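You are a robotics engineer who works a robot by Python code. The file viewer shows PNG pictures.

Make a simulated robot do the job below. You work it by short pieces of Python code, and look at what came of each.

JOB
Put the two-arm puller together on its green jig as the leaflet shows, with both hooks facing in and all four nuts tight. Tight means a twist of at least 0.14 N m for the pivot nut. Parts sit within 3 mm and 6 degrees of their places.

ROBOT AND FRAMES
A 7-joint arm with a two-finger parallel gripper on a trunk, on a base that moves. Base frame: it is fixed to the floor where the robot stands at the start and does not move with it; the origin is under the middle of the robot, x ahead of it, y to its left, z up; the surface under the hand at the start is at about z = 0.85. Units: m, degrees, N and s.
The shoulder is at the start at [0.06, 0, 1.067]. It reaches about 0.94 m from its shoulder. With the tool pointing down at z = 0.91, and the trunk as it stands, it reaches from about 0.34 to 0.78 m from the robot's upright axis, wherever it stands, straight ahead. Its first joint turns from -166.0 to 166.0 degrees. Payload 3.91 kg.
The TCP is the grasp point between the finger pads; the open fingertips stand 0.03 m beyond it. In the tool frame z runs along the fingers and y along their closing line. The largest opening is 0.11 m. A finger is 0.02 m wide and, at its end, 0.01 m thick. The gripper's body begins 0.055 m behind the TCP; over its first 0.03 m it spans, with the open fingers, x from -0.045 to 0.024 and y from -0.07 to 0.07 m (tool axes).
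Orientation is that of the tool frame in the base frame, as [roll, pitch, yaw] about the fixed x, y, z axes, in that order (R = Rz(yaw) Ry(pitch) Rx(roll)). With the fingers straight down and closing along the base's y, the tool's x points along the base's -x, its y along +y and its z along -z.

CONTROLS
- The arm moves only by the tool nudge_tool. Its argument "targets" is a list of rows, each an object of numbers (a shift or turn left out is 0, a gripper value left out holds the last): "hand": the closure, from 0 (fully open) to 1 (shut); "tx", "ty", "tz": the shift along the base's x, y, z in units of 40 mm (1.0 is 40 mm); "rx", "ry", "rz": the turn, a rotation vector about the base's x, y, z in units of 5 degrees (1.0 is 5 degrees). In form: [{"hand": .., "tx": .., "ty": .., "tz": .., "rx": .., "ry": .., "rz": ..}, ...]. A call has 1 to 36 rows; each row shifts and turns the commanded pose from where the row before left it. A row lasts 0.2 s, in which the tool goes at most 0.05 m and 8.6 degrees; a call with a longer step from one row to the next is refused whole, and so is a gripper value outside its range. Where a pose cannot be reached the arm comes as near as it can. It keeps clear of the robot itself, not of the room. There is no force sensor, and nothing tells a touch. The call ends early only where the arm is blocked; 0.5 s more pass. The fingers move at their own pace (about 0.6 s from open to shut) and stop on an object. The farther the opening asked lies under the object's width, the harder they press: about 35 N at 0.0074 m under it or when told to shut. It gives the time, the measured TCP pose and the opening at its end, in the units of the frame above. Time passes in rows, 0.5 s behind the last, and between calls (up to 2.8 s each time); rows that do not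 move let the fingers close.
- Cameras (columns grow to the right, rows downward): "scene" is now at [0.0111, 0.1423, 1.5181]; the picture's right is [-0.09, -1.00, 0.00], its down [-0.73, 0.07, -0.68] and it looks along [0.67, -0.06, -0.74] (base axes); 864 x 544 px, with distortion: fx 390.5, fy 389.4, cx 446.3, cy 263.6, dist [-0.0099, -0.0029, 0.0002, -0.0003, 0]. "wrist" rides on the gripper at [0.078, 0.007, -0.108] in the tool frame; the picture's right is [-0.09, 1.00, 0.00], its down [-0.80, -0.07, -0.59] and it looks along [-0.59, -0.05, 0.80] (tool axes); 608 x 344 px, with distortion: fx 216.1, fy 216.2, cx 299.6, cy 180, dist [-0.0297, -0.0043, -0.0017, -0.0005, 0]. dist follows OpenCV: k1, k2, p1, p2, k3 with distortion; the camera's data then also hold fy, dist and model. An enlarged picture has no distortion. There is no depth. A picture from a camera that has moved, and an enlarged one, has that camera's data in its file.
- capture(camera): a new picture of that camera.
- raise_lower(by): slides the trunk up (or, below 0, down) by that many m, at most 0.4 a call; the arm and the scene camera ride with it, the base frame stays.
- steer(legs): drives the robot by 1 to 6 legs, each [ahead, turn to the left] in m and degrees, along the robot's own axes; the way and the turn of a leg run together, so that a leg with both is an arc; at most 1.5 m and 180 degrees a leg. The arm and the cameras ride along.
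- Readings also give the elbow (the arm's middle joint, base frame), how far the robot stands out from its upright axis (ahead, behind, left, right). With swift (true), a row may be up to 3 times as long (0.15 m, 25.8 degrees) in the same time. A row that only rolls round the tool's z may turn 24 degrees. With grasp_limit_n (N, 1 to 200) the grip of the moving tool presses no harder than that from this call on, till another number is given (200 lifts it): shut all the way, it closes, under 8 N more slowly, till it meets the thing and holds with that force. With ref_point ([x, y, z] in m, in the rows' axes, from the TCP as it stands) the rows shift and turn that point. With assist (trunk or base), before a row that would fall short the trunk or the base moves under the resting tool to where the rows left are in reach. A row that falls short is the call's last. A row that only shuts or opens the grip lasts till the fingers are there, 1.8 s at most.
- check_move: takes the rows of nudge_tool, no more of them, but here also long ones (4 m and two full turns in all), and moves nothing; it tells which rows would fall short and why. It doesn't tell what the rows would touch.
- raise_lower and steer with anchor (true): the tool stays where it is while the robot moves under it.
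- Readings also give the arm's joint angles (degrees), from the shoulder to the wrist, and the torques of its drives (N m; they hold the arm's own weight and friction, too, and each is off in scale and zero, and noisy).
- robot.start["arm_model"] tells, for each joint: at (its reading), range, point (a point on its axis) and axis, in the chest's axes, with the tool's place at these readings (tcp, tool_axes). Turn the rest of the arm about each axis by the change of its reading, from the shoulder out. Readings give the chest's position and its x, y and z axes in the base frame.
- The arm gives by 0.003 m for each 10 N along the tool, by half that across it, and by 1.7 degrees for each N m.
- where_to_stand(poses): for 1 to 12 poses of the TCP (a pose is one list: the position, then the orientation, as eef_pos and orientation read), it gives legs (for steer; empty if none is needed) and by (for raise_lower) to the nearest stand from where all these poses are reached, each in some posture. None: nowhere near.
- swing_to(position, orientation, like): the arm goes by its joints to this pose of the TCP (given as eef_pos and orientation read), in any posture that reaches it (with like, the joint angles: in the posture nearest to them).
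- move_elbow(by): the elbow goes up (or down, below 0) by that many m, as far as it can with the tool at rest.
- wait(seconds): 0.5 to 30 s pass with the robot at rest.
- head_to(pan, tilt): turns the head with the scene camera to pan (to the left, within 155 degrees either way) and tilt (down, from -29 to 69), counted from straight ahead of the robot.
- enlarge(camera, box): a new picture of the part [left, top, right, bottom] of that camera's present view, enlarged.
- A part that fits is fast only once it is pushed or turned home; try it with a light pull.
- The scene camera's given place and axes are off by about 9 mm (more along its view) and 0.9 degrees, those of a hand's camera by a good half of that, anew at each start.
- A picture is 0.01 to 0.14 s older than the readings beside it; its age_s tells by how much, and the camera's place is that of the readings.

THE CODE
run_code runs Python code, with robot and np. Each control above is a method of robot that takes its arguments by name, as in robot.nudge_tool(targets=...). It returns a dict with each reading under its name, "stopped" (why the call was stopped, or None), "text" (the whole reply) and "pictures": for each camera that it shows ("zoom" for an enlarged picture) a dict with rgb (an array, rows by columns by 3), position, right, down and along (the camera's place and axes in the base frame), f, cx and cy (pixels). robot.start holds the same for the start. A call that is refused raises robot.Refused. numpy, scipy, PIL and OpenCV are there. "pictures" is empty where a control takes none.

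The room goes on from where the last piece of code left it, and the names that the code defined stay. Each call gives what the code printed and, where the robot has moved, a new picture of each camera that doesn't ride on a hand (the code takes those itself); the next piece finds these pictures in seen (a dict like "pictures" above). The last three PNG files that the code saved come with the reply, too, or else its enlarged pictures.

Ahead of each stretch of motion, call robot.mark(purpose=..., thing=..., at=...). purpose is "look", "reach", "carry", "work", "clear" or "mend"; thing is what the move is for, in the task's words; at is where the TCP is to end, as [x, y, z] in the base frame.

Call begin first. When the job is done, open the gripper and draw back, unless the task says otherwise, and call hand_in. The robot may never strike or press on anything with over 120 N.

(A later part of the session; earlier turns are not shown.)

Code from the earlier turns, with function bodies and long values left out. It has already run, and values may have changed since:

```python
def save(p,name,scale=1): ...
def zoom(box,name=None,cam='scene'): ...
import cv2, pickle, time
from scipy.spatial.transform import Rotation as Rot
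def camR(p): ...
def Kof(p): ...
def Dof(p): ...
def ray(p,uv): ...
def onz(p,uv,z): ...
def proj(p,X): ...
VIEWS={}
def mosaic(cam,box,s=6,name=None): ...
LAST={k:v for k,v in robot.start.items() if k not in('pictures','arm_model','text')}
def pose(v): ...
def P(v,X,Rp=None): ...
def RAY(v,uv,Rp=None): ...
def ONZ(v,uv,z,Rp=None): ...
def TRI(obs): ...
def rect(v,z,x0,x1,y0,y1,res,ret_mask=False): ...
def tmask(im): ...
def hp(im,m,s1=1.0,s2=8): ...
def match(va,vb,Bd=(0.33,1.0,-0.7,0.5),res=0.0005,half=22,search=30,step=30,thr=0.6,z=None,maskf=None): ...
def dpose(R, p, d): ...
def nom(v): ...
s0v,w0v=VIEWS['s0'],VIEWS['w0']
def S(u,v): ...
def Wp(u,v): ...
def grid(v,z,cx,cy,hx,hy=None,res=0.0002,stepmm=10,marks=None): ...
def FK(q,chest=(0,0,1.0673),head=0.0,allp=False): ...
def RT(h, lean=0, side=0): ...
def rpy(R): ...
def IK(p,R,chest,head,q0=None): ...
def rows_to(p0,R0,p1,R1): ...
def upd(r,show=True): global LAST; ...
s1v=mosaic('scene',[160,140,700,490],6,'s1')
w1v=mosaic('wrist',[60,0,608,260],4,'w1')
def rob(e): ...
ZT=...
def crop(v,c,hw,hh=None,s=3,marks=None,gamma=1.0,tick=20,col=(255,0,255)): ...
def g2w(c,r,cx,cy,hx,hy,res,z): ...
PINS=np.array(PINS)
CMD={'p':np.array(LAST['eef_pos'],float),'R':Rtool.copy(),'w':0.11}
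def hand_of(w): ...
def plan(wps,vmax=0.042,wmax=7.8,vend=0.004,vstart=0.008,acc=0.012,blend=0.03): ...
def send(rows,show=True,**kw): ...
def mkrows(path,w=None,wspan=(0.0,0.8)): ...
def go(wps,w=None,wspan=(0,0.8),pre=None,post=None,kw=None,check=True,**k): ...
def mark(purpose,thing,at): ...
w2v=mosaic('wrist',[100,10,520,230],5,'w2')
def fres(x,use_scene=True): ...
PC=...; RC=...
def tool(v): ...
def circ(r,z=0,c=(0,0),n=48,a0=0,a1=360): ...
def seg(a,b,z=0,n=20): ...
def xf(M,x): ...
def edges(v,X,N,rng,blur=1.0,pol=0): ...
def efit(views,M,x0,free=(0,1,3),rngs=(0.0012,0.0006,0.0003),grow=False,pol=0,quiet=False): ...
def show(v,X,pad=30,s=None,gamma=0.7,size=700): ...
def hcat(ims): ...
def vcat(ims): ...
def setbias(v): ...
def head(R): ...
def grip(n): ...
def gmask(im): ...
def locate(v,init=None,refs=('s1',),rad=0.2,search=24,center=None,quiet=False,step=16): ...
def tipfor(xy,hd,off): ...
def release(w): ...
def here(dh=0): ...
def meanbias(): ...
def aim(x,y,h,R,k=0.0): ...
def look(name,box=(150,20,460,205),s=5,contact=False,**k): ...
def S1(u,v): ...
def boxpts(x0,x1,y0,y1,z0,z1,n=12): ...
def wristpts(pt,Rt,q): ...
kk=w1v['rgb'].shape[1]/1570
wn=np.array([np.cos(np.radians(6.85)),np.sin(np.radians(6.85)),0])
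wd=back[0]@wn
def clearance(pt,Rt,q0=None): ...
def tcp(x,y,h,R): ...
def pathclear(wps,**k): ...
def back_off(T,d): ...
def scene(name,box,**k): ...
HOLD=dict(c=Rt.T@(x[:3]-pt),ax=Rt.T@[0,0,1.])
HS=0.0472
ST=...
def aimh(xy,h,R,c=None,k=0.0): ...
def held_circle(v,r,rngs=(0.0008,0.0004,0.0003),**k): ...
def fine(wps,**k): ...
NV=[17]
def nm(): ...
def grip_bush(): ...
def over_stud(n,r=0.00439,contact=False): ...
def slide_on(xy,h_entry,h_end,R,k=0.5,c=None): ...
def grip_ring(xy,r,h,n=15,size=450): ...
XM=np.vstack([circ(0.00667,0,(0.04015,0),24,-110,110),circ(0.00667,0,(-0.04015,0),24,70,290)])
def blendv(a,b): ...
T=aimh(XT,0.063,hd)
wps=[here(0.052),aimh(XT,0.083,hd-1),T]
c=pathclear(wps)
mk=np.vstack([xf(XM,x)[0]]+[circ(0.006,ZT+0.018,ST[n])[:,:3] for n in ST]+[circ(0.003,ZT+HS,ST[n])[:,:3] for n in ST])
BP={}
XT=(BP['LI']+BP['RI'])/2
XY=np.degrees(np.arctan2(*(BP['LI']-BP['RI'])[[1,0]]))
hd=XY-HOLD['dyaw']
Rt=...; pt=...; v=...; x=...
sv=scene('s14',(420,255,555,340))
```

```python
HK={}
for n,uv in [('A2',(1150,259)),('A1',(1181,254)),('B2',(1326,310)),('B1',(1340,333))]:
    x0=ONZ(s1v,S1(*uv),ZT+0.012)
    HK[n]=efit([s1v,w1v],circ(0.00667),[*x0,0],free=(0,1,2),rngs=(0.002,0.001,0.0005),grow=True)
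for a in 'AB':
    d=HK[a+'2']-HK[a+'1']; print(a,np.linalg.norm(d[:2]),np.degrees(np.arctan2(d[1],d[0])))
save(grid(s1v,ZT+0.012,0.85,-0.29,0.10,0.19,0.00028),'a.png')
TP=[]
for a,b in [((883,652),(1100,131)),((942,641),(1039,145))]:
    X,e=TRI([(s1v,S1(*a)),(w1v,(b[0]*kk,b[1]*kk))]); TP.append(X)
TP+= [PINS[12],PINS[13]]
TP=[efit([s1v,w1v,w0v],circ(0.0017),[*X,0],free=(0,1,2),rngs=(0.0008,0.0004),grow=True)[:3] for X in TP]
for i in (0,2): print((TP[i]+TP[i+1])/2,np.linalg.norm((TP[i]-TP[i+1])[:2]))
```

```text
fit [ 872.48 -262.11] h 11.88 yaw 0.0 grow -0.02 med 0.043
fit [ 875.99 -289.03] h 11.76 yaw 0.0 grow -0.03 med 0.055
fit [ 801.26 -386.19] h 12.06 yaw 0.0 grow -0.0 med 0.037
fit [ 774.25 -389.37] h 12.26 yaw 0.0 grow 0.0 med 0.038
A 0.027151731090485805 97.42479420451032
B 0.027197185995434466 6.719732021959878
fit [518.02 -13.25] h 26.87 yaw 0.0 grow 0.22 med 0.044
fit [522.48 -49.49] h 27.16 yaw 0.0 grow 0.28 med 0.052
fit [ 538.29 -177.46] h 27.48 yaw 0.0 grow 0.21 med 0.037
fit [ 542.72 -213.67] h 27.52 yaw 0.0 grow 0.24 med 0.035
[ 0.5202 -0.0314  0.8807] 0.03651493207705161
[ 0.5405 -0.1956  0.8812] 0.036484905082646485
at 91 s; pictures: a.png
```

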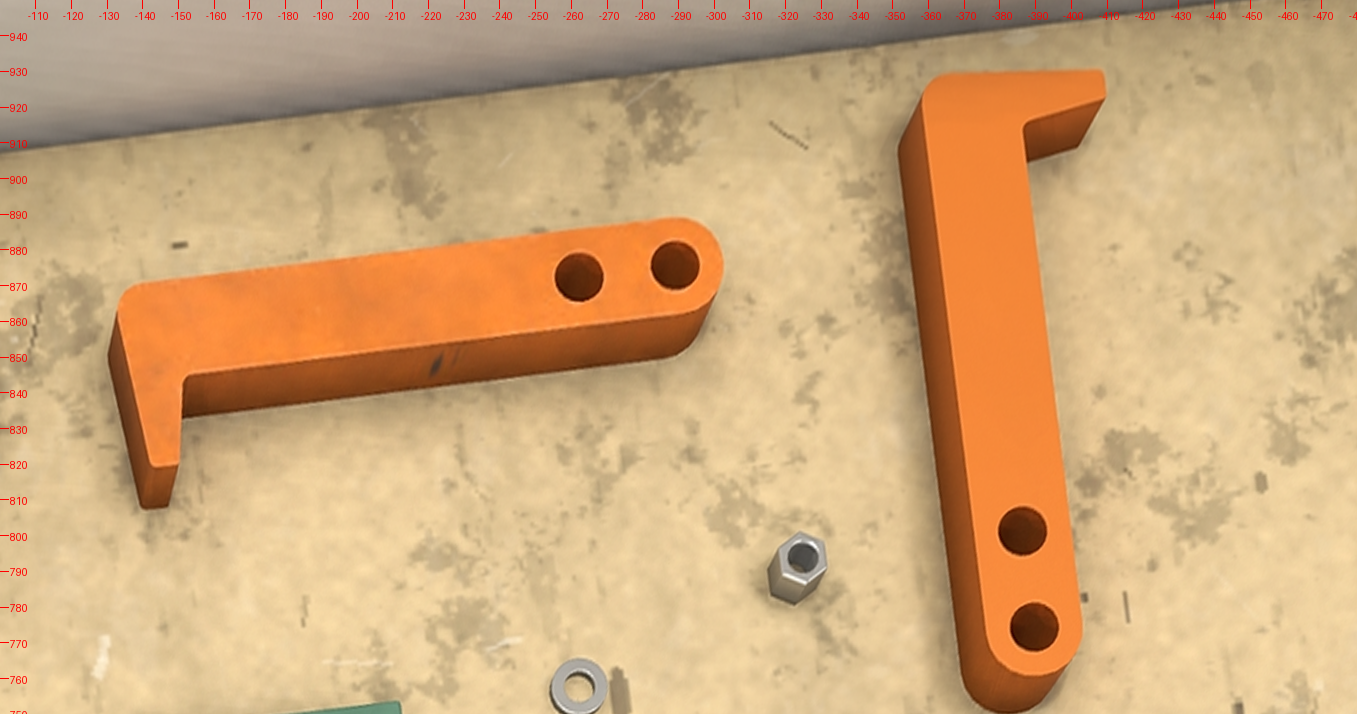

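```python
def planeview(v,O,e1,e2,n1,n2,res):
    R,p=pose(v); K=np.array([[v['f'],0,v['cx']],[0,v['f'],v['cy']],[0,0,1]])
    Hm=K@R.T@np.c_[e1*res,e2*res,O-p]
    return cv2.warpPerspective(cv2.GaussianBlur(v['rgb'],(0,0),2),Hm,(n1,n2),flags=cv2.INTER_LINEAR|cv2.WARP_INVERSE_MAP)
ew=np.array([wn[1],-wn[0],0])
o=[]
for off in np.arange(-0.01,0.05,0.003):
    O=np.array([0.91,0.0,ZT+0.19])+wn*(wd-np.array([0.91,0,0])@wn+off)
    A,B_=[planeview(vv,O,ew,np.array([0,0,-1.]),400,140,0.001) for vv in (s0v,s1v)]
    m=np.ones(A.shape[:2],bool); a,b=hp(A,m,1.5,10),hp(B_,m,1.5,10)
    o.append((round(off*1000),round(float(np.corrcoef(a[10:-10,10:-10].ravel(),b[10:-10,10:-10].ravel())[0,1]),3)))
print(o)
k2=w2v['rgb'].shape[1]/1356
for vv,uv in [(w2v,(1135*k2,626*k2)),(w2v,(142*k2,688*k2)),(w1v,(1033*kk,606*kk)),(w1v,(232*kk,656*kk))]:
    print(ONZ(vv,uv,-0.055,(RC,PC)))
# body corners seen by the scene camera
pt,Rt=tool(v)
sv2=scene('s15',(440,200,555,300))
save(show(sv2,boxpts(-0.024,0.024,-0.06,0.06,-0.11,-0.055,20)@Rt.T+pt,pad=60,size=1000),'a.png')
```

```text
[(-10, 0.734), (-7, 0.742), (-4, 0.749), (-1, 0.752), (2, 0.753), (5, 0.738), (8, 0.473), (11, 0.187), (14, 0.092), (17, 0.058), (20, 0.039), (23, 0.026), (26, 0.02), (29, 0.019), (32, 0.019), (35, 0.013), (38, 0.005), (41, -0.002), (44, -0.01), (47, -0.021)]
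[ 0.022   0.0556 -0.055 ]
[ 0.0222 -0.0555 -0.055 ]
[ 0.022  0.056 -0.055]
[ 0.0222 -0.0561 -0.055 ]
located n 150 on jig 69 med err mm [0.024 0.022] sd [0.29 0.27 0.08 0.24 0.26 0.1 ]
at 91 s; pictures: a.png
```

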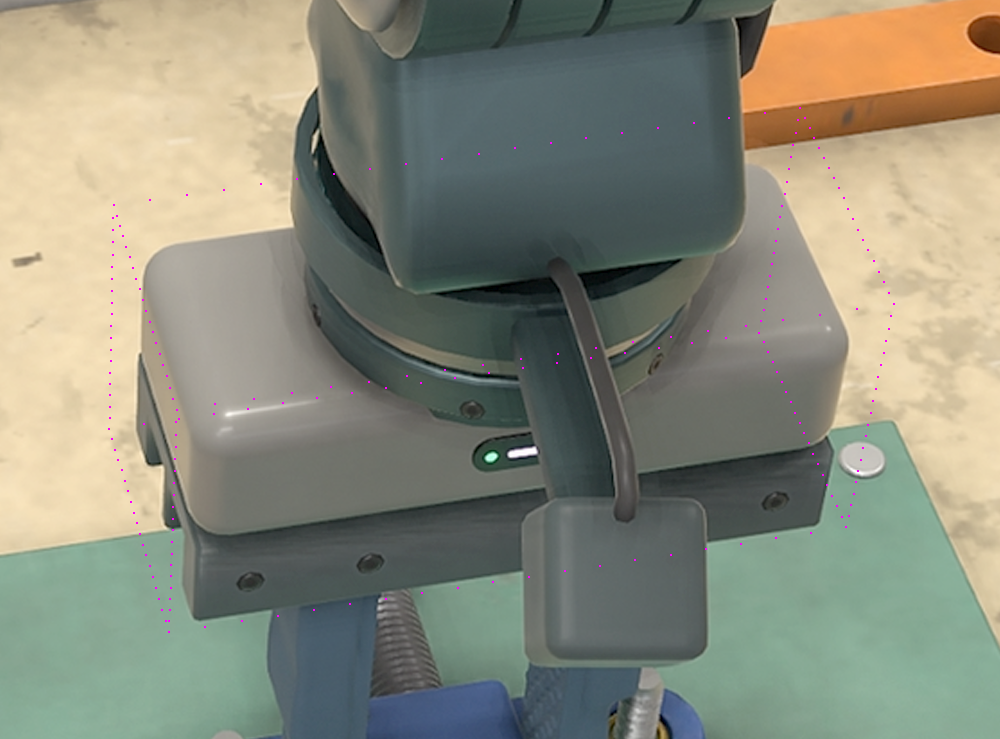

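```python
HB=np.vstack([boxpts(-0.045,0.024,-0.057,0.057,-0.085,-0.055),boxpts(-0.026,0.026,-0.057,0.057,-0.11,-0.055),boxpts(0.065,0.105,-0.012,0.026,-0.135,-0.095),boxpts(-0.01,0.01,-0.028,0.028,-0.055,0.03)]+[circ(0.04,z)[:,:3] for z in (-0.11,-0.135,-0.16)])
def HOOKM(s0=0.012,s1=0.105,holes=True,n=24):
    M=[seg((s0,-0.013),(s1,-0.013),n=n),seg((s1,0.013),(s0,0.013),n=n)]
    if holes: M+=[circ(0.00667,0,(0,0),24),circ(0.00667,0,(-0.02715,0),24)]
    return np.vstack(M)
hA=efit([s1v,s0v,w1v],HOOKM(),[*HK['A2'][:2],ZT+0.012,97.4],rngs=(0.0008,0.0004))
hB=efit([s1v,w1v],HOOKM(),[*HK['B2'][:2],ZT+0.012,6.7],rngs=(0.0008,0.0004))
def along(x,s,t=0): a=np.radians(x[3]); return x[:2]+s*np.array([np.cos(a),np.sin(a)])+t*np.array([-np.sin(a),np.cos(a)])
T=aim(*along(hA,0.053,0.001),0.002,hA[3]-180)
wps=[here(0.04),aim(*along(hA,0.053,0.008),0.05,hA[3]-178),T]
c=pathclear(wps); assert c[0]>=12 and c[1]>=9
mark('clear','crosshead with its screw',here(0.04)[0])
send(release(0.042),show=False)
mark('reach','left hook arm',T[0])
r=go(wps,vend=0.002,acc=0.008,blend=0.018)
v=look(nm(),box=(130,10,480,225)); save(v,'a.png',0.6)
sv=scene('s16',(420,255,555,345)); save(sv,'b.png',1.3)
```

```text
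fit [ 872.42 -262.08] h 12.0 yaw 97.39 grow 0.0 med 0.019
fit [ 801.31 -386.18] h 12.0 yaw 6.94 grow 0.0 med 0.039
clearance leaflet/wall mm [114  13] rows 17
t 95.6 read-cmd mm [-0.3  0.8 -0.8] deg [ 0.21  0.06 -0.2 ] w 0.0415 q [1.4, 58.6, -14.5, 64.1, 14.7, 59.2, 66.4] tq [0.8, -26.63, -4.0, -7.25, 0.14, -0.57, 0.11] chest [0.1545, -0.1204, 1.0673]
located n 193 on jig 0 med err mm [0.038 0.044] sd [0.59 0.52 0.29 0.1  0.08 0.05]
tip [ 864.95 -209.29    0.92] head -82.81 tilt [-0.2   0.33] bias [-0.17  4.96  3.14] [ 0.24  0.23 -0.31] map-read [0.2 4.1 4. ]
  error vs mean [ 0.45  0.19 -1.08]
located n 267 on jig 204 med err mm [0.038 0.039] sd [0.23 0.22 0.14 0.2  0.21 0.12]
at 96 s; pictures: scene, a.png, b.png
```

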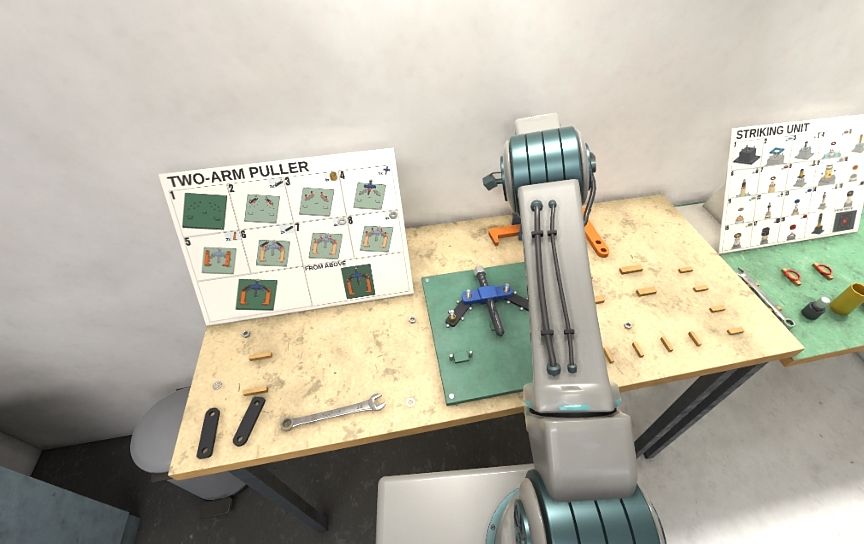

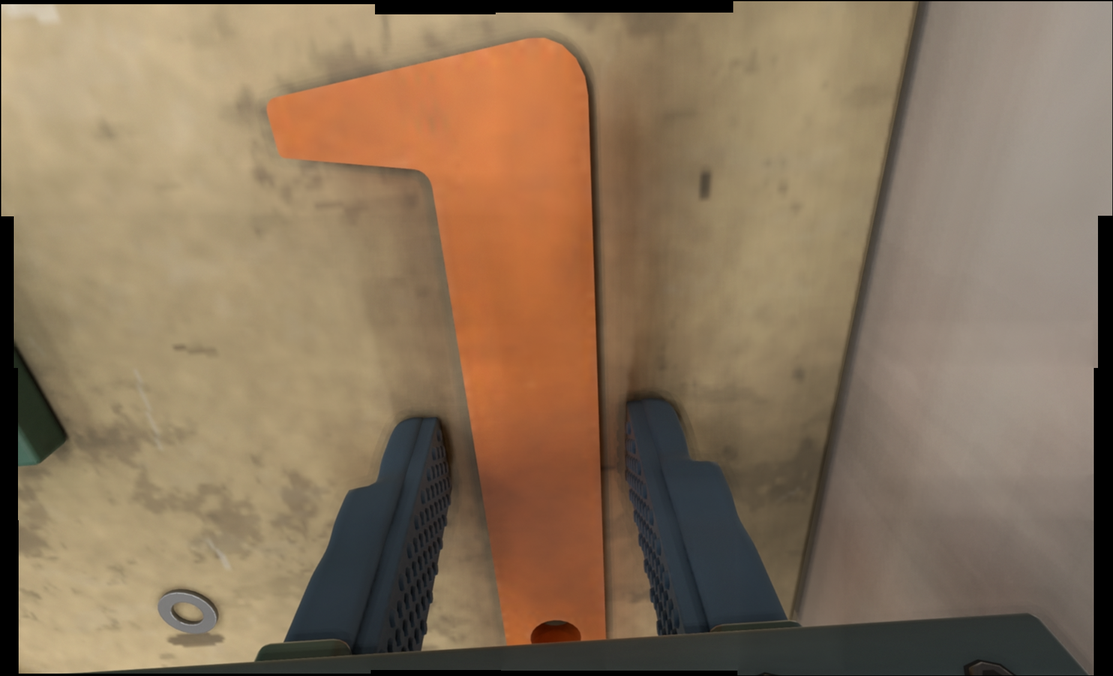

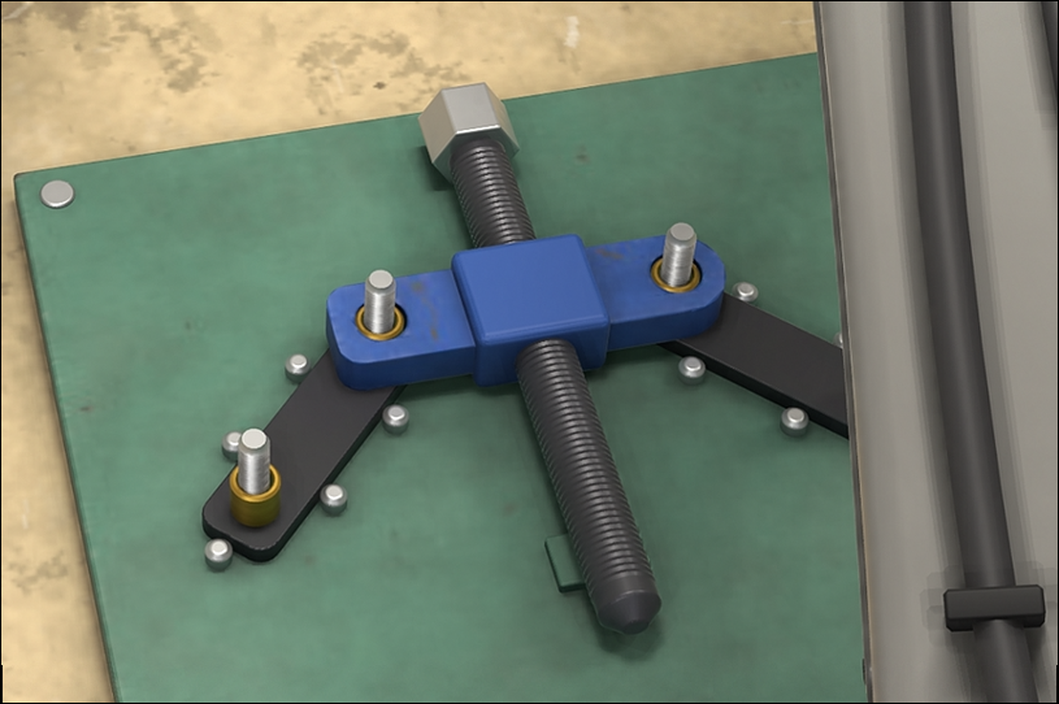

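```python
def tohook(X,x): return (np.array(X).reshape(-1,3)-x[:3])@Rot.from_euler('z',x[3],degrees=True).as_matrix()
ku=1/0.6
cs=tohook(ONZ(v,np.array([[300,93],[500,45],[295,158],[405,168]])*ku,ZT+0.012),hA); print(cs*1000)
M=np.vstack([seg(cs[1,:2],cs[0,:2],n=14),seg(cs[2,:2],cs[3,:2],n=10)])
X,N=xf(M,hA); uv,g=edges(v,X,N,0.0008); Q=tohook(ONZ(v,uv,ZT+0.012),hA); print(((Q-M[:,:3])*M[:,3:]).sum(1)*1000); M[:,:3]=Q
HAM=np.vstack([HOOKM(0.005,0.105,False,30),M,circ(0.00667,0,(0,0),12,-60,60)])
x=efit([v],HAM,hA,rngs=(0.0006,0.0003))
CMD['w']=0; send([dict(hand=1.0)],grasp_limit_n=200)
v=look(nm(),box=(130,10,480,225),contact=True)
pt,Rt=tool(v); c=Rt.T@(hA[:3]-pt); c[1]=0
x=efit([v],HAM,[*(pt+Rt@c)[:2],ZT+0.012,head(Rt)+180],rngs=(0.001,0.0005,0.0003))
HOLD.update(c=Rt.T@(x[:3]-pt),dyaw=x[3]-head(Rt)); print(HOLD['c']*1000,HOLD['dyaw']); vx0=v
save(show(v,xf(HAM,x)[0],pad=60,size=800),'a.png')
a=efit([sv],circ(0.00602,0,(0,0),30,100,260),[*ST['LO'],ZT+0.0183,0],free=(0,1),rngs=(0.001,0.0005,0.0003)); BP['LO']=a[:2]
a=efit([sv],circ(0.003),[*ST['LO'],ZT+HS,0],free=(0,1),rngs=(0.001,0.0005,0.0003))
```

```text
[[126.134   31.2614   0.    ]
 [129.2518  -1.2035   0.    ]
 [117.432   34.8767   0.    ]
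 [114.2924  16.8506   0.    ]]
[0.08 0.08 0.08 0.08 0.12 0.12 0.12 0.12 0.16 0.16 0.16 0.2  0.2  0.2  0.16 0.16 0.12 0.12 0.12 0.12 0.12 0.08 0.08 0.08]
fit [ 872.12 -262.14] h 12.0 yaw 97.26 grow 0.0 med 0.02
t 96.1 read-cmd mm [-0.   0.6 -0.7] deg [ 0.21  0.06 -0.2 ] w 0.0267 q [1.4, 58.6, -14.5, 64.0, 14.7, 59.3, 66.5] tq [-0.06, -27.27, -3.64, -7.58, 0.09, -0.13, 0.16] chest [0.1546, -0.1205, 1.0673]
located n 218 on jig 0 med err mm [0.03  0.038] sd [0.45 0.41 0.2  0.07 0.07 0.04]
tip [ 865.21 -209.43    1.08] head -82.8 tilt [-0.19  0.31] bias [0.09 4.83 3.3 ] [ 0.22  0.22 -0.3 ] map-read [0.1 4.2 4. ]
  error vs mean [ 0.68  0.05 -0.87]
fit [ 872.27 -261.97] h 12.0 yaw 97.71 grow 0.0 med 0.039
[-52.9533   0.3838  18.7736] 180.51350589237154
fit [601.83 -22.09] h 18.3 yaw 0.0 grow 0.0 med 0.015
fit [602.08 -21.74] h 47.2 yaw 0.0 grow 0.0 med 0.004
at 96 s; pictures: scene, a.png
```

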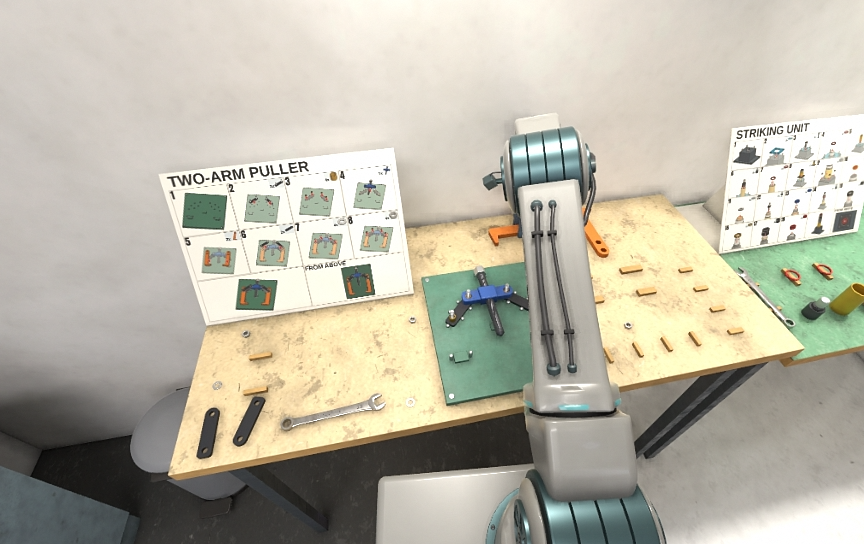

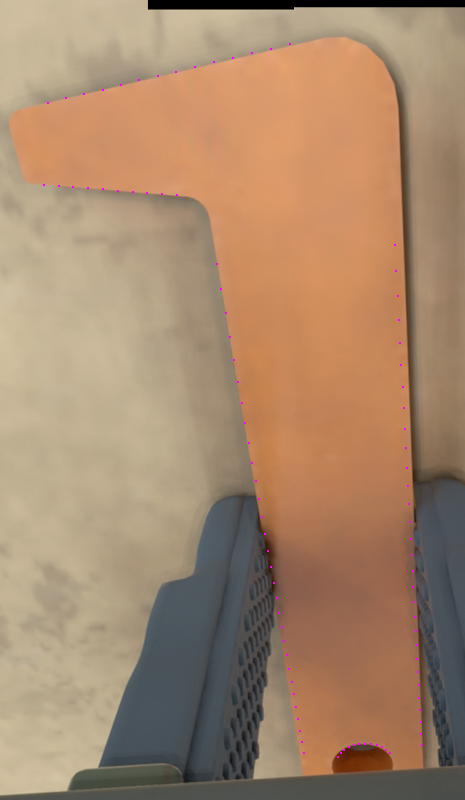

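```python
def HOOKM(s0=0.012,s1=0.105,holes=True,n=24):
    M=[seg((s0,-0.01355),(s1,-0.01355),n=n),seg((s1,0.01355),(s0,0.01355),n=n)]
    if holes: M+=[circ(0.00667,0,(0,0),24),circ(0.00667,0,(-0.02715,0),24)]
    return np.vstack(M)
vpre=VIEWS[f'w{NV[0]-1}']
M0=np.vstack([HOOKM(0.005,0.105,False,30),circ(0.00667,0,(0,0),20,-70,70)])
hA=efit([vpre],M0,hA,rngs=(0.0008,0.0004,0.0003))
X,N=xf(M,hA); uv,g=edges(vpre,X,N,0.0008); M[:,:3]=tohook(ONZ(vpre,uv,ZT+0.012),hA); TIPM=M.copy()
HAM=np.vstack([M0,M])
x=efit([v],HAM,[*(pt+Rt@c)[:2],ZT+0.012,head(Rt)+180],rngs=(0.001,0.0005,0.0003))
HOLD.update(c=Rt.T@(x[:3]-pt),dyaw=x[3]-head(Rt)); print(HOLD['c']*1000,HOLD['dyaw'])
assert abs(HOLD['dyaw']-180)<0.3 and abs(HOLD['c'][1])<0.0003
PL=(TP[0]+TP[1])[:2]/2; PR=(TP[2]+TP[3])[:2]/2
tgt=(BP['LO']+ST['LO'])/2; d=PL-tgt; hy=np.degrees(np.arctan2(d[1],d[0]))%360; hd=hy-HOLD['dyaw']; print(hd)
T=aimh(tgt,0.0635,hd)
p1=(CMD['p']+[-0.006,0,0.06],CMD['R'])
wps=[p1,(CMD['p']+[-0.07,0.04,0.07],RT(head(CMD['R'])+8)),aimh(tgt,0.083,hd-1),T]
c_=pathclear(wps); assert c_[0]>=12 and c_[1]>=9
mark('carry','left hook arm',aimh(tgt,0.030,hd)[0])
r=go(wps,vend=0.001,vstart=0.004,acc=0.006,vmax=0.038,wmax=7.2,blend=0.02)
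def hookpose(M,show_=True):
    v=look(nm(),box=(130,10,480,225),contact=True)
    pt,Rt=tool(v); x=efit([v],M,[*(pt+Rt@HOLD['c']),head(Rt)+HOLD['dyaw']],rngs=(0.001,0.0005,0.0003)); print('in tool',Rt.T@(x[:3]-pt)*1000,x[3]-head(Rt),'off target',(x[:2]-tgt)*1000,x[3]%360-hy)
    return v,x
v,x=hookpose(HAM)
sv=scene('s17',(410,265,545,400))
mk=np.vstack([xf(HOOKM(),x)[0],circ(0.003,ZT+HS,ST['LO'])[:,:3]])
save(hcat([show(v,xf(HAM,x)[0],pad=150,size=800),show(sv,mk,pad=120,size=800)]),'a.png')
```

```text
fit [ 872.37 -261.87] h 12.0 yaw 97.01 grow 0.0 med 0.011
fit [ 871.63 -261.96] h 12.0 yaw 97.03 grow 0.0 med 0.008
[-52.8639  -0.2435  18.7757] 179.82962571163512
6.789148637923148
clearance leaflet/wall mm [121  14] rows 18
t 100.7 read-cmd mm [ 0.4  2.2 -2.6] deg [-0.28  0.11 -0.1 ] w 0.0267 q [-7.7, 16.4, 7.3, 134.2, -4.4, 29.7, 12.2] tq [-0.18, -16.92, -1.71, -5.77, 0.08, -0.21, 0.19] chest [0.1548, -0.1202, 1.0654]
located n 479 on jig 160 med err mm [0.044 0.04 ] sd [0.19 0.17 0.08 0.04 0.04 0.02]
tip [549.25 -26.77  49.91] head 6.73 tilt [-0.09 -0.15] bias [-2.05  6.71  2.01] [-0.22  0.12 -0.17] map-read [-2.4  4.5  4.6]
  error vs mean [-0.19  1.19 -2.36]
fit [601.79 -20.83] h 61.04 yaw 186.53 grow 0.0 med 0.023
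in tool [-52.8581  -0.2825  18.7758] 179.80065005028484 off target [-0.216   1.0538] -0.0909810665885118
located n 304 on jig 228 med err mm [0.051 0.052] sd [0.23 0.23 0.13 0.19 0.18 0.06]
at 101 s; pictures: scene, a.png
```

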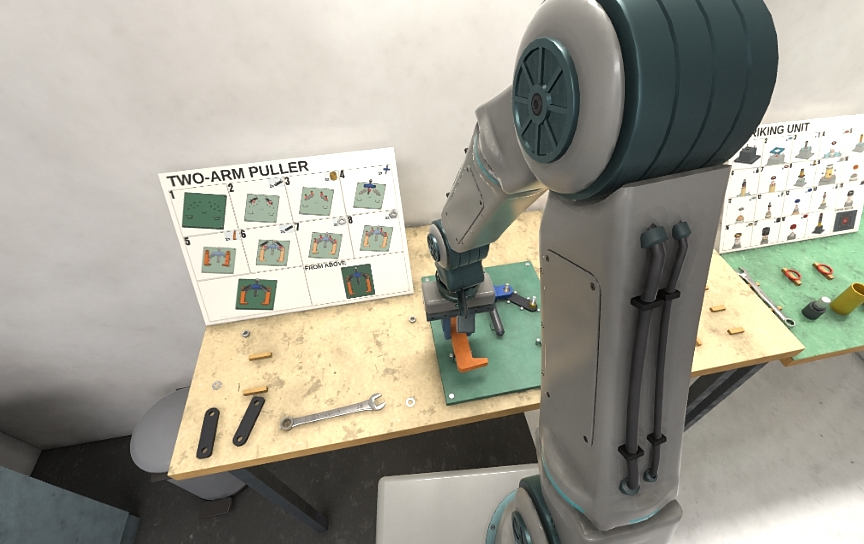

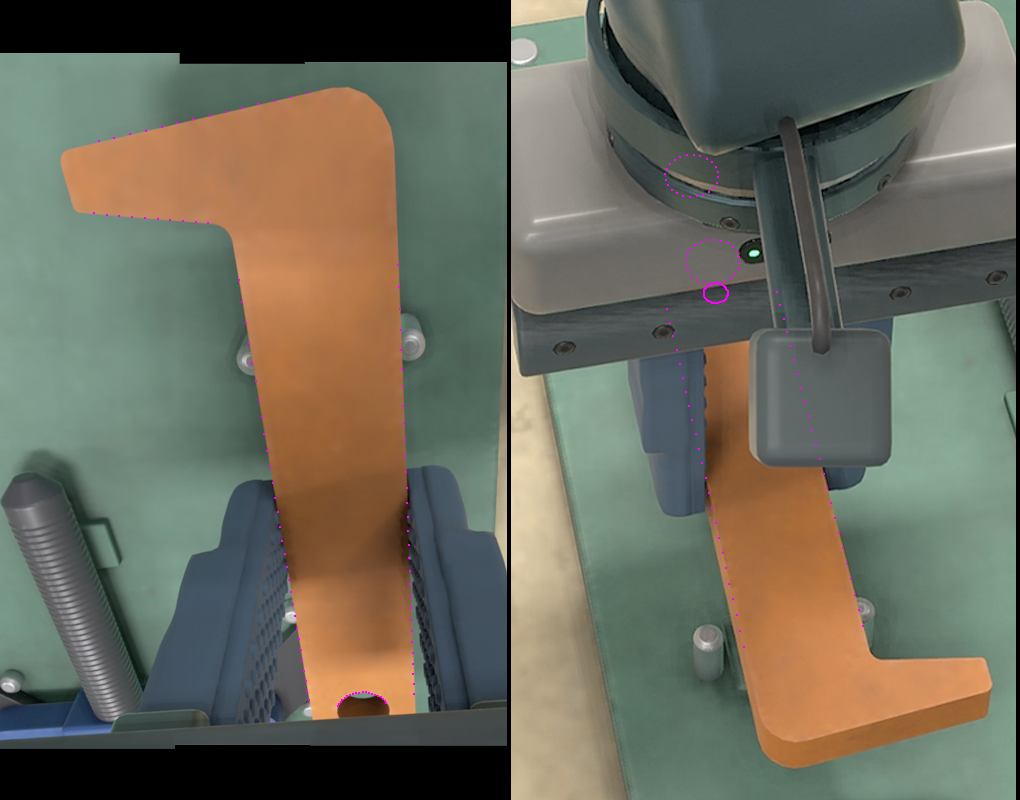

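```python
fine([aimh(tgt+[0,-0.0003],0.046,hd,k=0.3)],vmax=0.005,vend=0.001)
v,x=hookpose(HAM)
save(show(v,xf(HAM,x)[0],pad=150,size=600),'a.png')
```

```text
t 102.3 read-cmd mm [ 0.7  1.1 -0.3] deg [-0.42  0.03 -0.22] w 0.0267 q [-8.1, 18.6, 6.8, 134.6, -5.1, 27.1, 12.8] tq [-0.89, -15.95, -1.69, -5.91, 0.08, -0.26, 0.26] chest [0.1546, -0.1202, 1.0654]
located n 401 on jig 143 med err mm [0.048 0.041] sd [0.24 0.19 0.09 0.05 0.04 0.02]
tip [549.9  -27.31  35.28] head 6.69 tilt [-0.04 -0.14] bias [-1.49  6.82  4.1 ] [-0.26  0.1  -0.23] map-read [-2.2  5.8  4.4]
  error vs mean [ 0.37  1.31 -0.2 ]
fit [602.42 -21.38] h 46.46 yaw 186.51 grow 0.0 med 0.028
in tool [-52.8465  -0.2598  18.7758] 179.81582581774413 off target [0.4142 0.5011] -0.11171194895715075
at 102 s; pictures: scene, a.png
```

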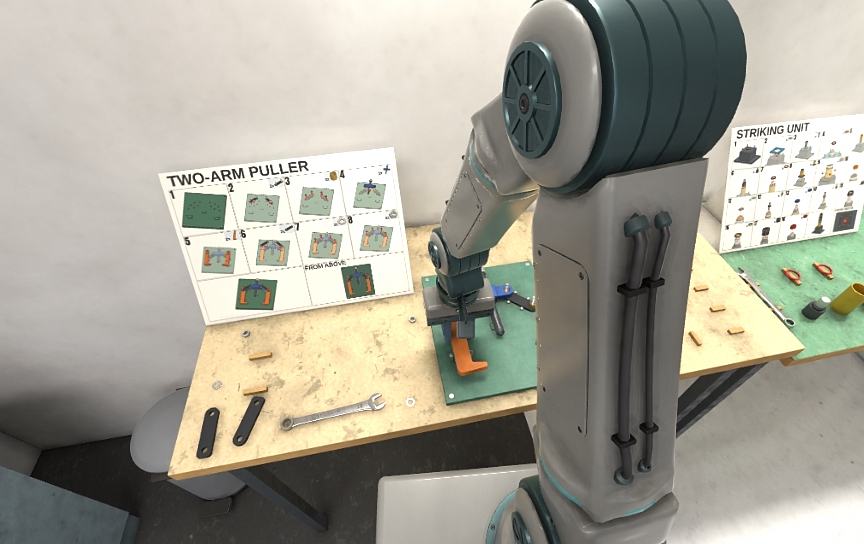

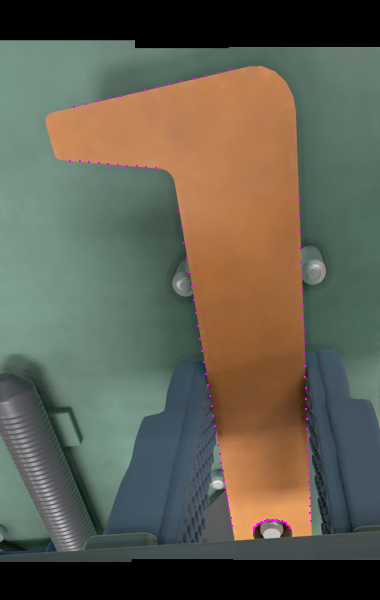

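```python
fine([aimh(tgt,0.0375,hd,k=0.7)],vmax=0.0025,vstart=0.0015,vend=0.002,acc=0.0007)
v,x=hookpose(HAM)
pt,Rt=tool(v)
if x[2]-ZT<0.0388 and np.linalg.norm(Rt.T@(x[:3]-pt)-HOLD['c'])<0.0005:
    fine([aimh(tgt,0.0299,hd,k=0.6)],vmax=0.004,vend=0.001)
    v,x=hookpose(HAM)
save(show(v,xf(HAM,x)[0],pad=150,size=900),'a.png')
```

```text
t 103.7 read-cmd mm [ 1.4  0.5 -0.8] deg [-0.4   0.06 -0.28] w 0.0267 q [-8.3, 19.8, 6.5, 135.0, -5.5, 25.4, 13.1] tq [-0.75, -16.56, -1.0, -5.0, 0.2, -0.16, 0.08] chest [0.1547, -0.1202, 1.0654]
located n 352 on jig 127 med err mm [0.039 0.044] sd [0.26 0.19 0.1  0.04 0.05 0.02]
tip [549.08 -28.03  26.25] head 6.68 tilt [ 0.01 -0.13] bias [-2.01  6.36  4.11] [-0.33  0.07 -0.3 ] map-read [-3.4  5.8  4.9]
  error vs mean [-0.15  0.85 -0.16]
fit [601.59 -22.11] h 37.47 yaw 186.49 grow 0.0 med 0.024
in tool [-52.8386  -0.2591  18.7758] 179.8090985088688 off target [-0.4199 -0.2228] -0.12472765852268708
t 104.7 read-cmd mm [1.6 1.9 0.1] deg [ 0.06  0.19 -0.31] w 0.0267 q [-7.8, 21.0, 6.7, 134.9, -5.1, 24.3, 12.5] tq [0.27, -16.24, -1.57, -4.43, 0.19, -0.32, 0.13] chest [0.1546, -0.1204, 1.0655]
located n 297 on jig 91 med err mm [0.047 0.049] sd [0.32 0.24 0.12 0.05 0.05 0.02]
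tip [549.71 -27.6   19.34] head 6.72 tilt [-0.17  0.28] bias [-1.63  6.16  4.8 ] [ 0.05  0.23 -0.3 ] map-read [-3.2  4.3  4.7]
  error vs mean [0.23 0.66 0.56]
fit [602.26 -21.72] h 30.43 yaw 186.54 grow 0.0 med 0.031
in tool [-52.8425  -0.2464  18.7758] 179.8214823951331 off target [0.2481 0.1671] -0.08187625590298353
at 105 s; pictures: scene, a.png
```

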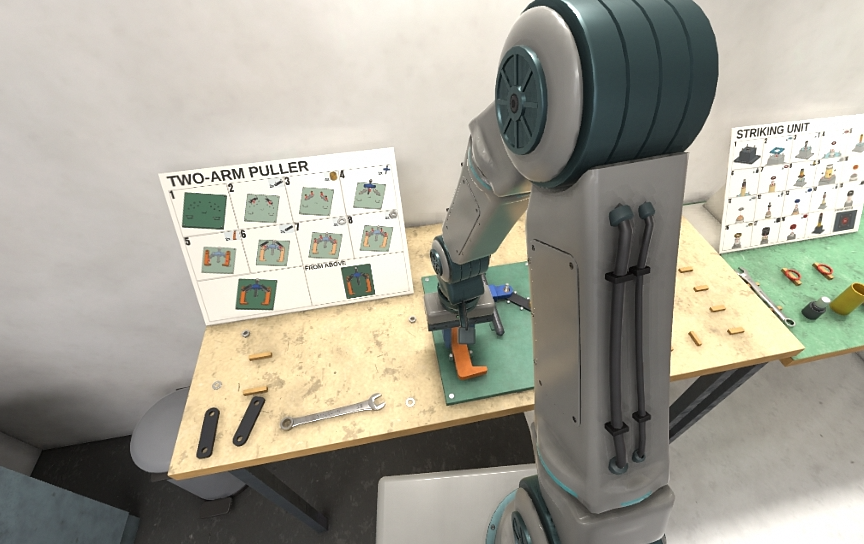

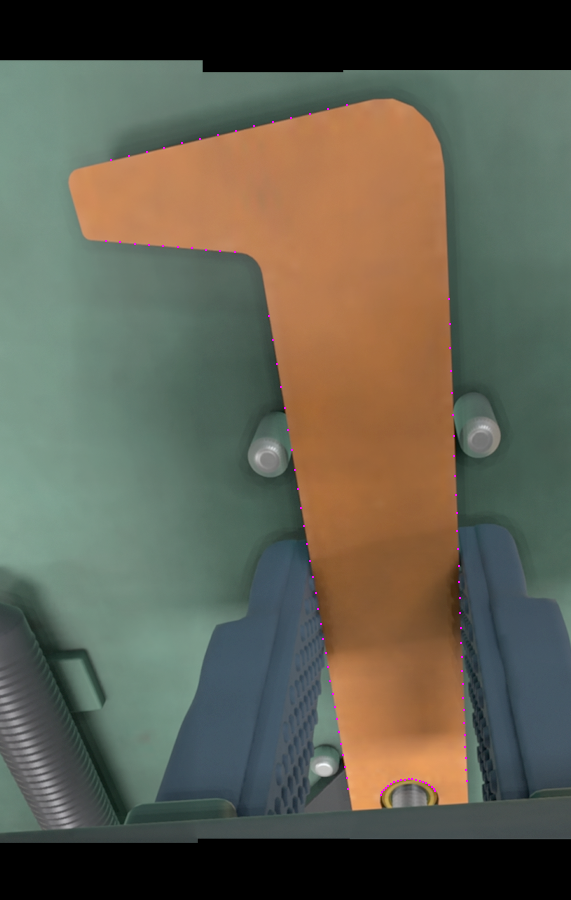

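```python
hB=efit([s1v,w1v],HOOKM(),hB,rngs=(0.0008,0.0004))
T=aim(*along(hB,0.053),0.0024,hB[3])
wps=[here(0.052),back_off(T,0.06),T]
c=pathclear(wps); assert c.min()>=12
mark('clear','left hook arm',here(0.05)[0])
send(release(0.042),show=False)
mark('reach','right hook arm',T[0])
r=go(wps,vend=0.002,acc=0.008,blend=0.025)
v=look(nm(),box=(130,10,480,225))
TB=TIPM.copy(); TB[:,1]*=-1; TB[:,4]*=-1
HBM=HOOKM(0.005,0.105,True,30)
hB=efit([v],HBM,hB,rngs=(0.0008,0.0004,0.0003))
save(show(v,xf(np.vstack([HBM,TB]),hB)[0],pad=150,size=800),'a.png')
sv=scene('s18',(410,255,545,400)); save(sv,'b.png',1.2)
```

```text
fit [ 801.33 -386.18] h 12.0 yaw 6.97 grow 0.0 med 0.006
clearance leaflet/wall mm [142  35] rows 18
t 109.6 read-cmd mm [-0.6 -0.2 -0.9] deg [-0.16 -0.08 -0.29] w 0.0418 q [23.9, 64.2, 2.5, 50.5, -2.6, 65.3, -28.0] tq [-0.67, -28.69, -1.66, -8.19, 0.14, -0.1, 0.22] chest [0.1546, -0.1204, 1.0654]
located n 310 on jig 0 med err mm [0.039 0.032] sd [0.38 0.25 0.11 0.05 0.06 0.01]
tip [ 853.96 -380.27    1.82] head 6.81 tilt [ 0.17 -0.1 ] bias [-0.71  3.62  3.59] [-0.17 -0.13 -0.28] map-read [-0.1  3.8  4.5]
  error vs mean [-0.07 -0.47 -0.58]
fit [ 801.58 -386.16] h 12.0 yaw 6.99 grow 0.0 med 0.018
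located n 507 on jig 353 med err mm [0.055 0.034] sd [0.12 0.12 0.08 0.1  0.1  0.04]
at 110 s; pictures: scene, a.png, b.png
```

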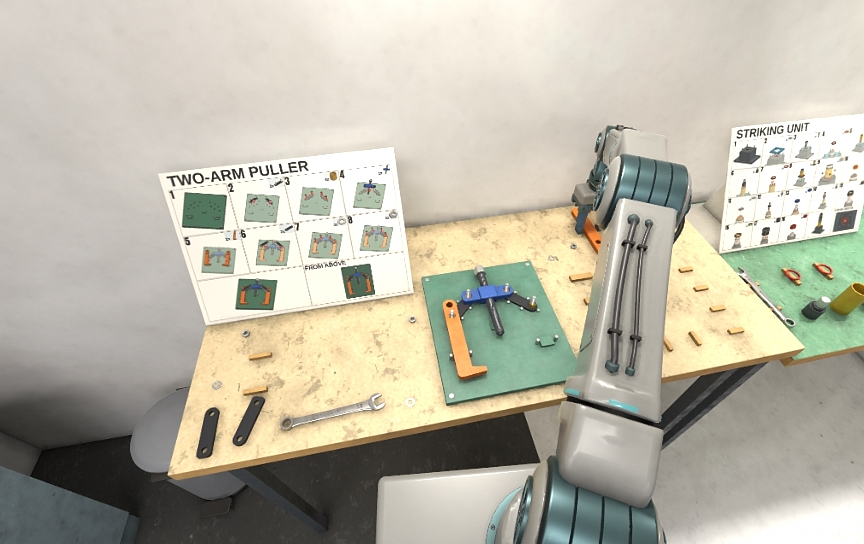

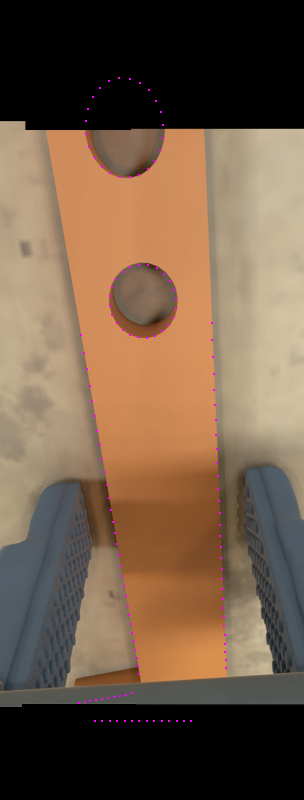

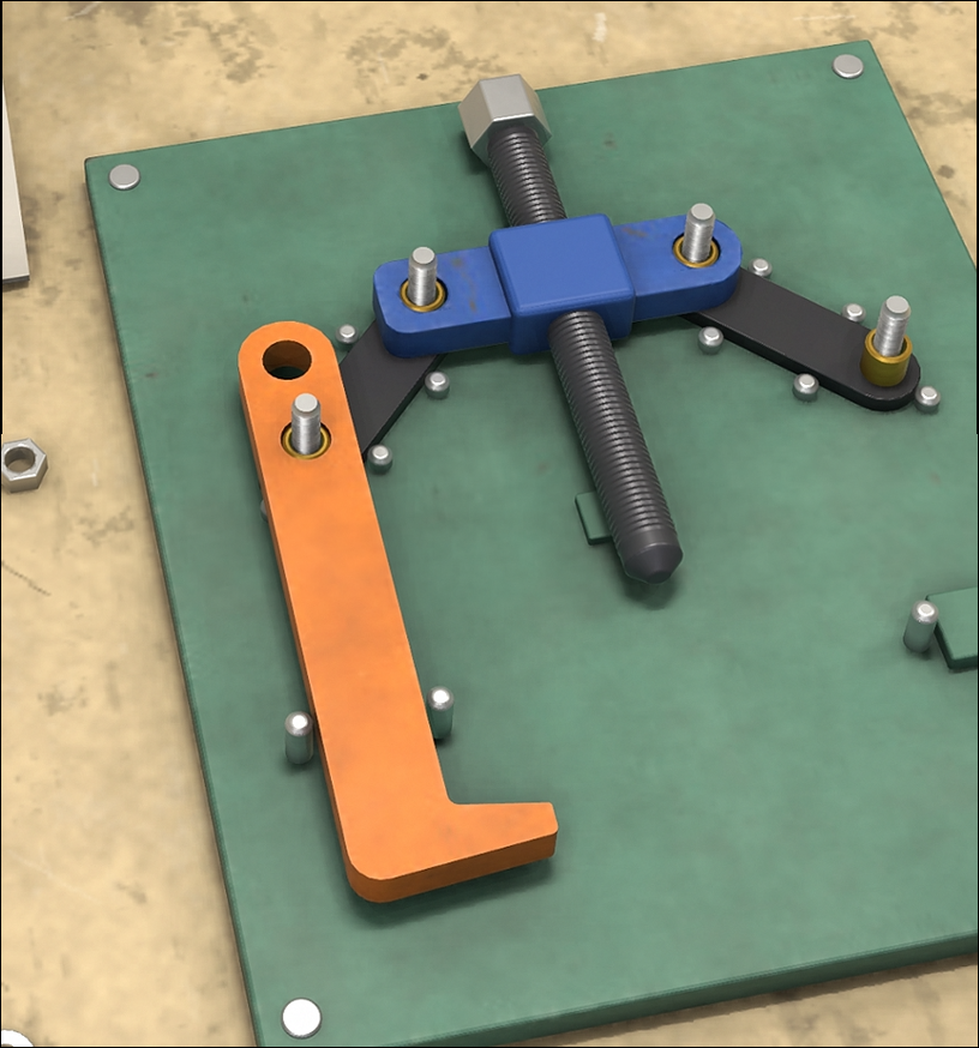

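```python
for n in ST:
    a=efit([sv],circ(0.003),[*ST[n],ZT+0.0471,0],free=(0,1),rngs=(0.001,0.0005,0.0003)); ST[n]=a[:2]
a=efit([sv],circ(0.00602,0,(0,0),30,100,260),[*ST['RO'],ZT+0.0183,0],free=(0,1),rngs=(0.001,0.0005,0.0003)); BP['RO']=a[:2]
CMD['w']=0; send([dict(hand=1.0)],grasp_limit_n=200)
v=look(nm(),box=(130,10,480,225),contact=True)
HBM=np.vstack([HOOKM(0.0,0.105,False,30),circ(0.00667,0,(0,0),40)])
pt,Rt=tool(v); c=Rt.T@(hB[:3]-pt); c[1]=0
x=efit([v],HBM,[*(pt+Rt@c)[:2],ZT+0.012,head(Rt)],rngs=(0.001,0.0005,0.0003))
HOLD.update(c=Rt.T@(x[:3]-pt),dyaw=x[3]-head(Rt)); print(HOLD['c']*1000,HOLD['dyaw'])
assert abs(HOLD['dyaw'])<0.4 and abs(HOLD['c'][1])<0.0004 and abs(LAST['width']-0.0267)<0.001
tgt=(BP['RO']+ST['RO'])/2; d=PR-tgt; hy=np.degrees(np.arctan2(d[1],d[0]))%360; hd=hy-360-HOLD['dyaw']; print(hd)
T=aimh(tgt,0.0645,hd)
wps=[(CMD['p']+[-0.005,0,0.055],CMD['R']),aim(0.71,-0.29,0.075,-80),aimh(tgt,0.083,hd+1),T]
c_=pathclear(wps); assert c_[0]>=12 and c_[1]>=9
mark('carry','right hook arm',aimh(tgt,0.030,hd)[0])
r=go(wps,vend=0.001,vstart=0.004,acc=0.008,vmax=0.042,wmax=8.2,blend=0.02)
v,x=hookpose(HBM)
save(show(v,np.vstack([xf(HBM,x)[0],circ(0.003,ZT+HS,ST['RO'])[:,:3]]),pad=150,size=800),'a.png')
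```

```text
fit [ 659.72 -138.44] h 47.1 yaw 0.0 grow 0.0 med 0.027
fit [602.34 -21.67] h 47.1 yaw 0.0 grow 0.0 med 0.006
fit [ 622.64 -185.92] h 47.1 yaw 0.0 grow 0.0 med 0.009
fit [650.02 -58.36] h 47.1 yaw 0.0 grow 0.0 med 0.014
fit [ 622.05 -186.26] h 18.3 yaw 0.0 grow 0.0 med 0.023
t 110.2 read-cmd mm [-0.4  0.1 -1. ] deg [-0.16 -0.08 -0.29] w 0.0265 q [23.8, 64.2, 2.5, 50.5, -2.6, 65.3, -28.0] tq [0.16, -29.02, -1.58, -8.3, 0.15, -0.18, 0.15] chest [0.1545, -0.1204, 1.0654]
located n 348 on jig 0 med err mm [0.035 0.039] sd [0.35 0.23 0.11 0.05 0.05 0.01]
tip [ 854.14 -380.02    1.75] head 6.82 tilt [ 0.14 -0.15] bias [-0.52  3.9   3.53] [-0.23 -0.11 -0.26] map-read [-0.1  3.8  4.5]
  error vs mean [ 0.13 -0.17 -0.62]
fit [ 801.63 -386.52] h 12.0 yaw 6.95 grow 0.0 med 0.022
[52.8878 -0.2496 19.6404] 0.12861481012303067
-173.5278274325632
clearance leaflet/wall mm [232  36] rows 29
t 116.7 read-cmd mm [-1.2  1.5 -1.1] deg [-0.2   0.21  0.01] w 0.0265 q [-24.0, 22.5, -41.6, 131.1, 26.2, 34.7, 136.3] tq [-0.04, -15.1, -4.31, -6.38, 0.23, -0.13, 0.16] chest [0.1547, -0.1204, 1.0654]
located n 435 on jig 141 med err mm [0.046 0.048] sd [0.28 0.17 0.08 0.04 0.06 0.02]
tip [ 569.3  -191.69   53.31] head -173.35 tilt [-0.19 -0.07] bias [-2.21  5.48  3.52] [-0.15  0.22  0.06] map-read [-1.   3.9  4.6]
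  error vs mean [-0.42  0.65 -0.83]
fit [ 621.89 -185.36] h 63.48 yaw -173.24 grow 0.0 med 0.032
in tool [52.9317 -0.1841 19.6403] 0.10428230217581813 off target [-0.4586  0.7303] 0.15436551399386644
at 117 s; pictures: scene, a.png
```

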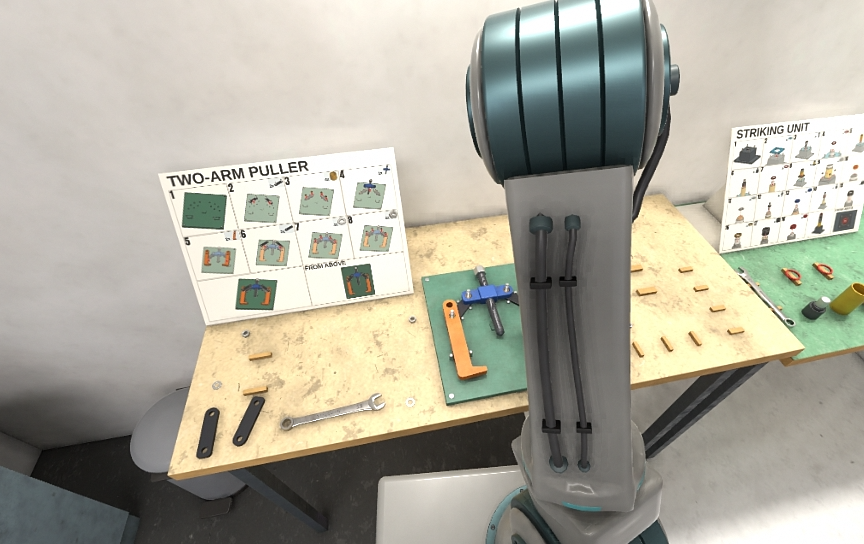

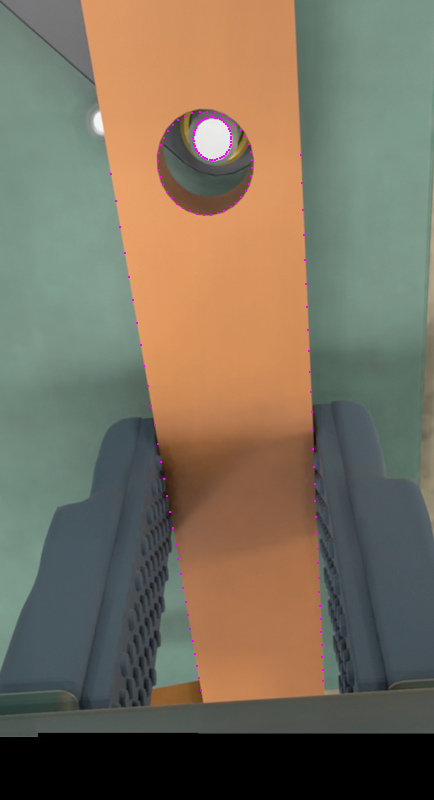

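```python
rows=mkrows(plan([aimh(tgt,0.0445,hd,k=0.6)],vmax=0.006,vstart=0.002,vend=0.0025,acc=0.002))+mkrows(plan([aimh(tgt,0.038,hd,k=0.6)],vmax=0.0022,vstart=0.0022,vend=0.002,acc=0.0005))
send(rows)
v,x=hookpose(HBM)
pt,Rt=tool(v)
if x[2]-ZT<0.0392 and np.linalg.norm(Rt.T@(x[:3]-pt)-HOLD['c'])<0.0005:
    fine([aimh(tgt,0.0299,hd,k=0.5)],vmax=0.004,vend=0.001)
    v,x=hookpose(HBM)
save(show(v,xf(HBM,x)[0],pad=150,size=800),'a.png')
# plain links
PH={}
for n,uv in [('1r',(163,829)),('1s',(139,939)),('2s',(298,795)),('2r',(246,903))]:
    x0=ONZ(s1v,S1(*uv),ZT+0.006)
    PH[n]=efit([s1v,s0v,w0v],circ(0.0046),[*x0,0],free=(0,1,2),rngs=(0.0015,0.0008,0.0004),grow=True)
for a in '12':
    d=PH[a+'r']-PH[a+'s']; print(a,np.linalg.norm(d[:2]),np.degrees(np.arctan2(d[1],d[0])))
save(grid(s1v,ZT+0.006,0.45,0.365,0.085,0.085,0.0002,marks=np.vstack([xf(circ(0.0046+PH[n][4]),PH[n])[0] for n in PH])),'b.png')
```

```text
t 118.9 read-cmd mm [ 0.1  0.5 -0.1] deg [-0.14  0.34  0.12] w 0.0265 q [-20.7, 25.7, -37.9, 131.8, 30.6, 31.3, 132.5] tq [0.05, -16.71, -3.99, -5.79, 0.29, -0.34, 0.15] chest [0.1547, -0.1203, 1.0654]
located n 328 on jig 88 med err mm [0.041 0.039] sd [0.36 0.2  0.09 0.05 0.07 0.02]
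tip [ 569.48 -191.16   28.37] head -173.3 tilt [-0.23 -0.06] bias [-2.25  6.39  4.48] [-0.18  0.38  0.21] map-read [-2.4  5.9  4.5]
  error vs mean [-0.47  1.56  0.23]
fit [ 622.03 -184.75] h 38.51 yaw -173.16 grow 0.0 med 0.042
in tool [52.8897 -0.2284 19.6404] 0.140273524658852 off target [-0.3194  1.3429] 0.23875174804757648
t 120.0 read-cmd mm [-0.1  1.9  0. ] deg [-0.15  0.4  -0.22] w 0.0265 q [-19.3, 26.9, -36.5, 131.8, 32.4, 30.1, 131.3] tq [-0.55, -16.06, -4.23, -4.61, 0.16, -0.16, 0.13] chest [0.1545, -0.1204, 1.0655]
located n 291 on jig 81 med err mm [0.033 0.043] sd [0.39 0.22 0.09 0.05 0.08 0.02]
tip [ 570.01 -191.83   19.83] head -173.66 tilt [-0.18  0.04] bias [-1.74  6.07  4.62] [-0.09  0.38 -0.09] map-read [-1.6  4.2  4.6]
  error vs mean [0.04 1.24 0.4 ]
fit [ 622.96 -185.79] h 30.03 yaw -173.58 grow 0.0 med 0.04
in tool [53.2682 -0.1659 19.6392] 0.08031475872815008 off target [0.6171 0.3059] -0.1828240838362376
fit [449.34 400.68] h 5.66 yaw 0.0 grow -0.15 med 0.071
fit [389.52 392.55] h 5.88 yaw 0.0 grow -0.12 med 0.061
fit [463.42 328.68] h 5.54 yaw 0.0 grow -0.11 med 0.051
fit [404.42 340.98] h 5.6 yaw 0.0 grow -0.08 med 0.045
1 0.0603783137877522 7.739449779586172
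2 0.060267601303526375 168.22782347400482
at 120 s; pictures: scene, a.png, b.png
```

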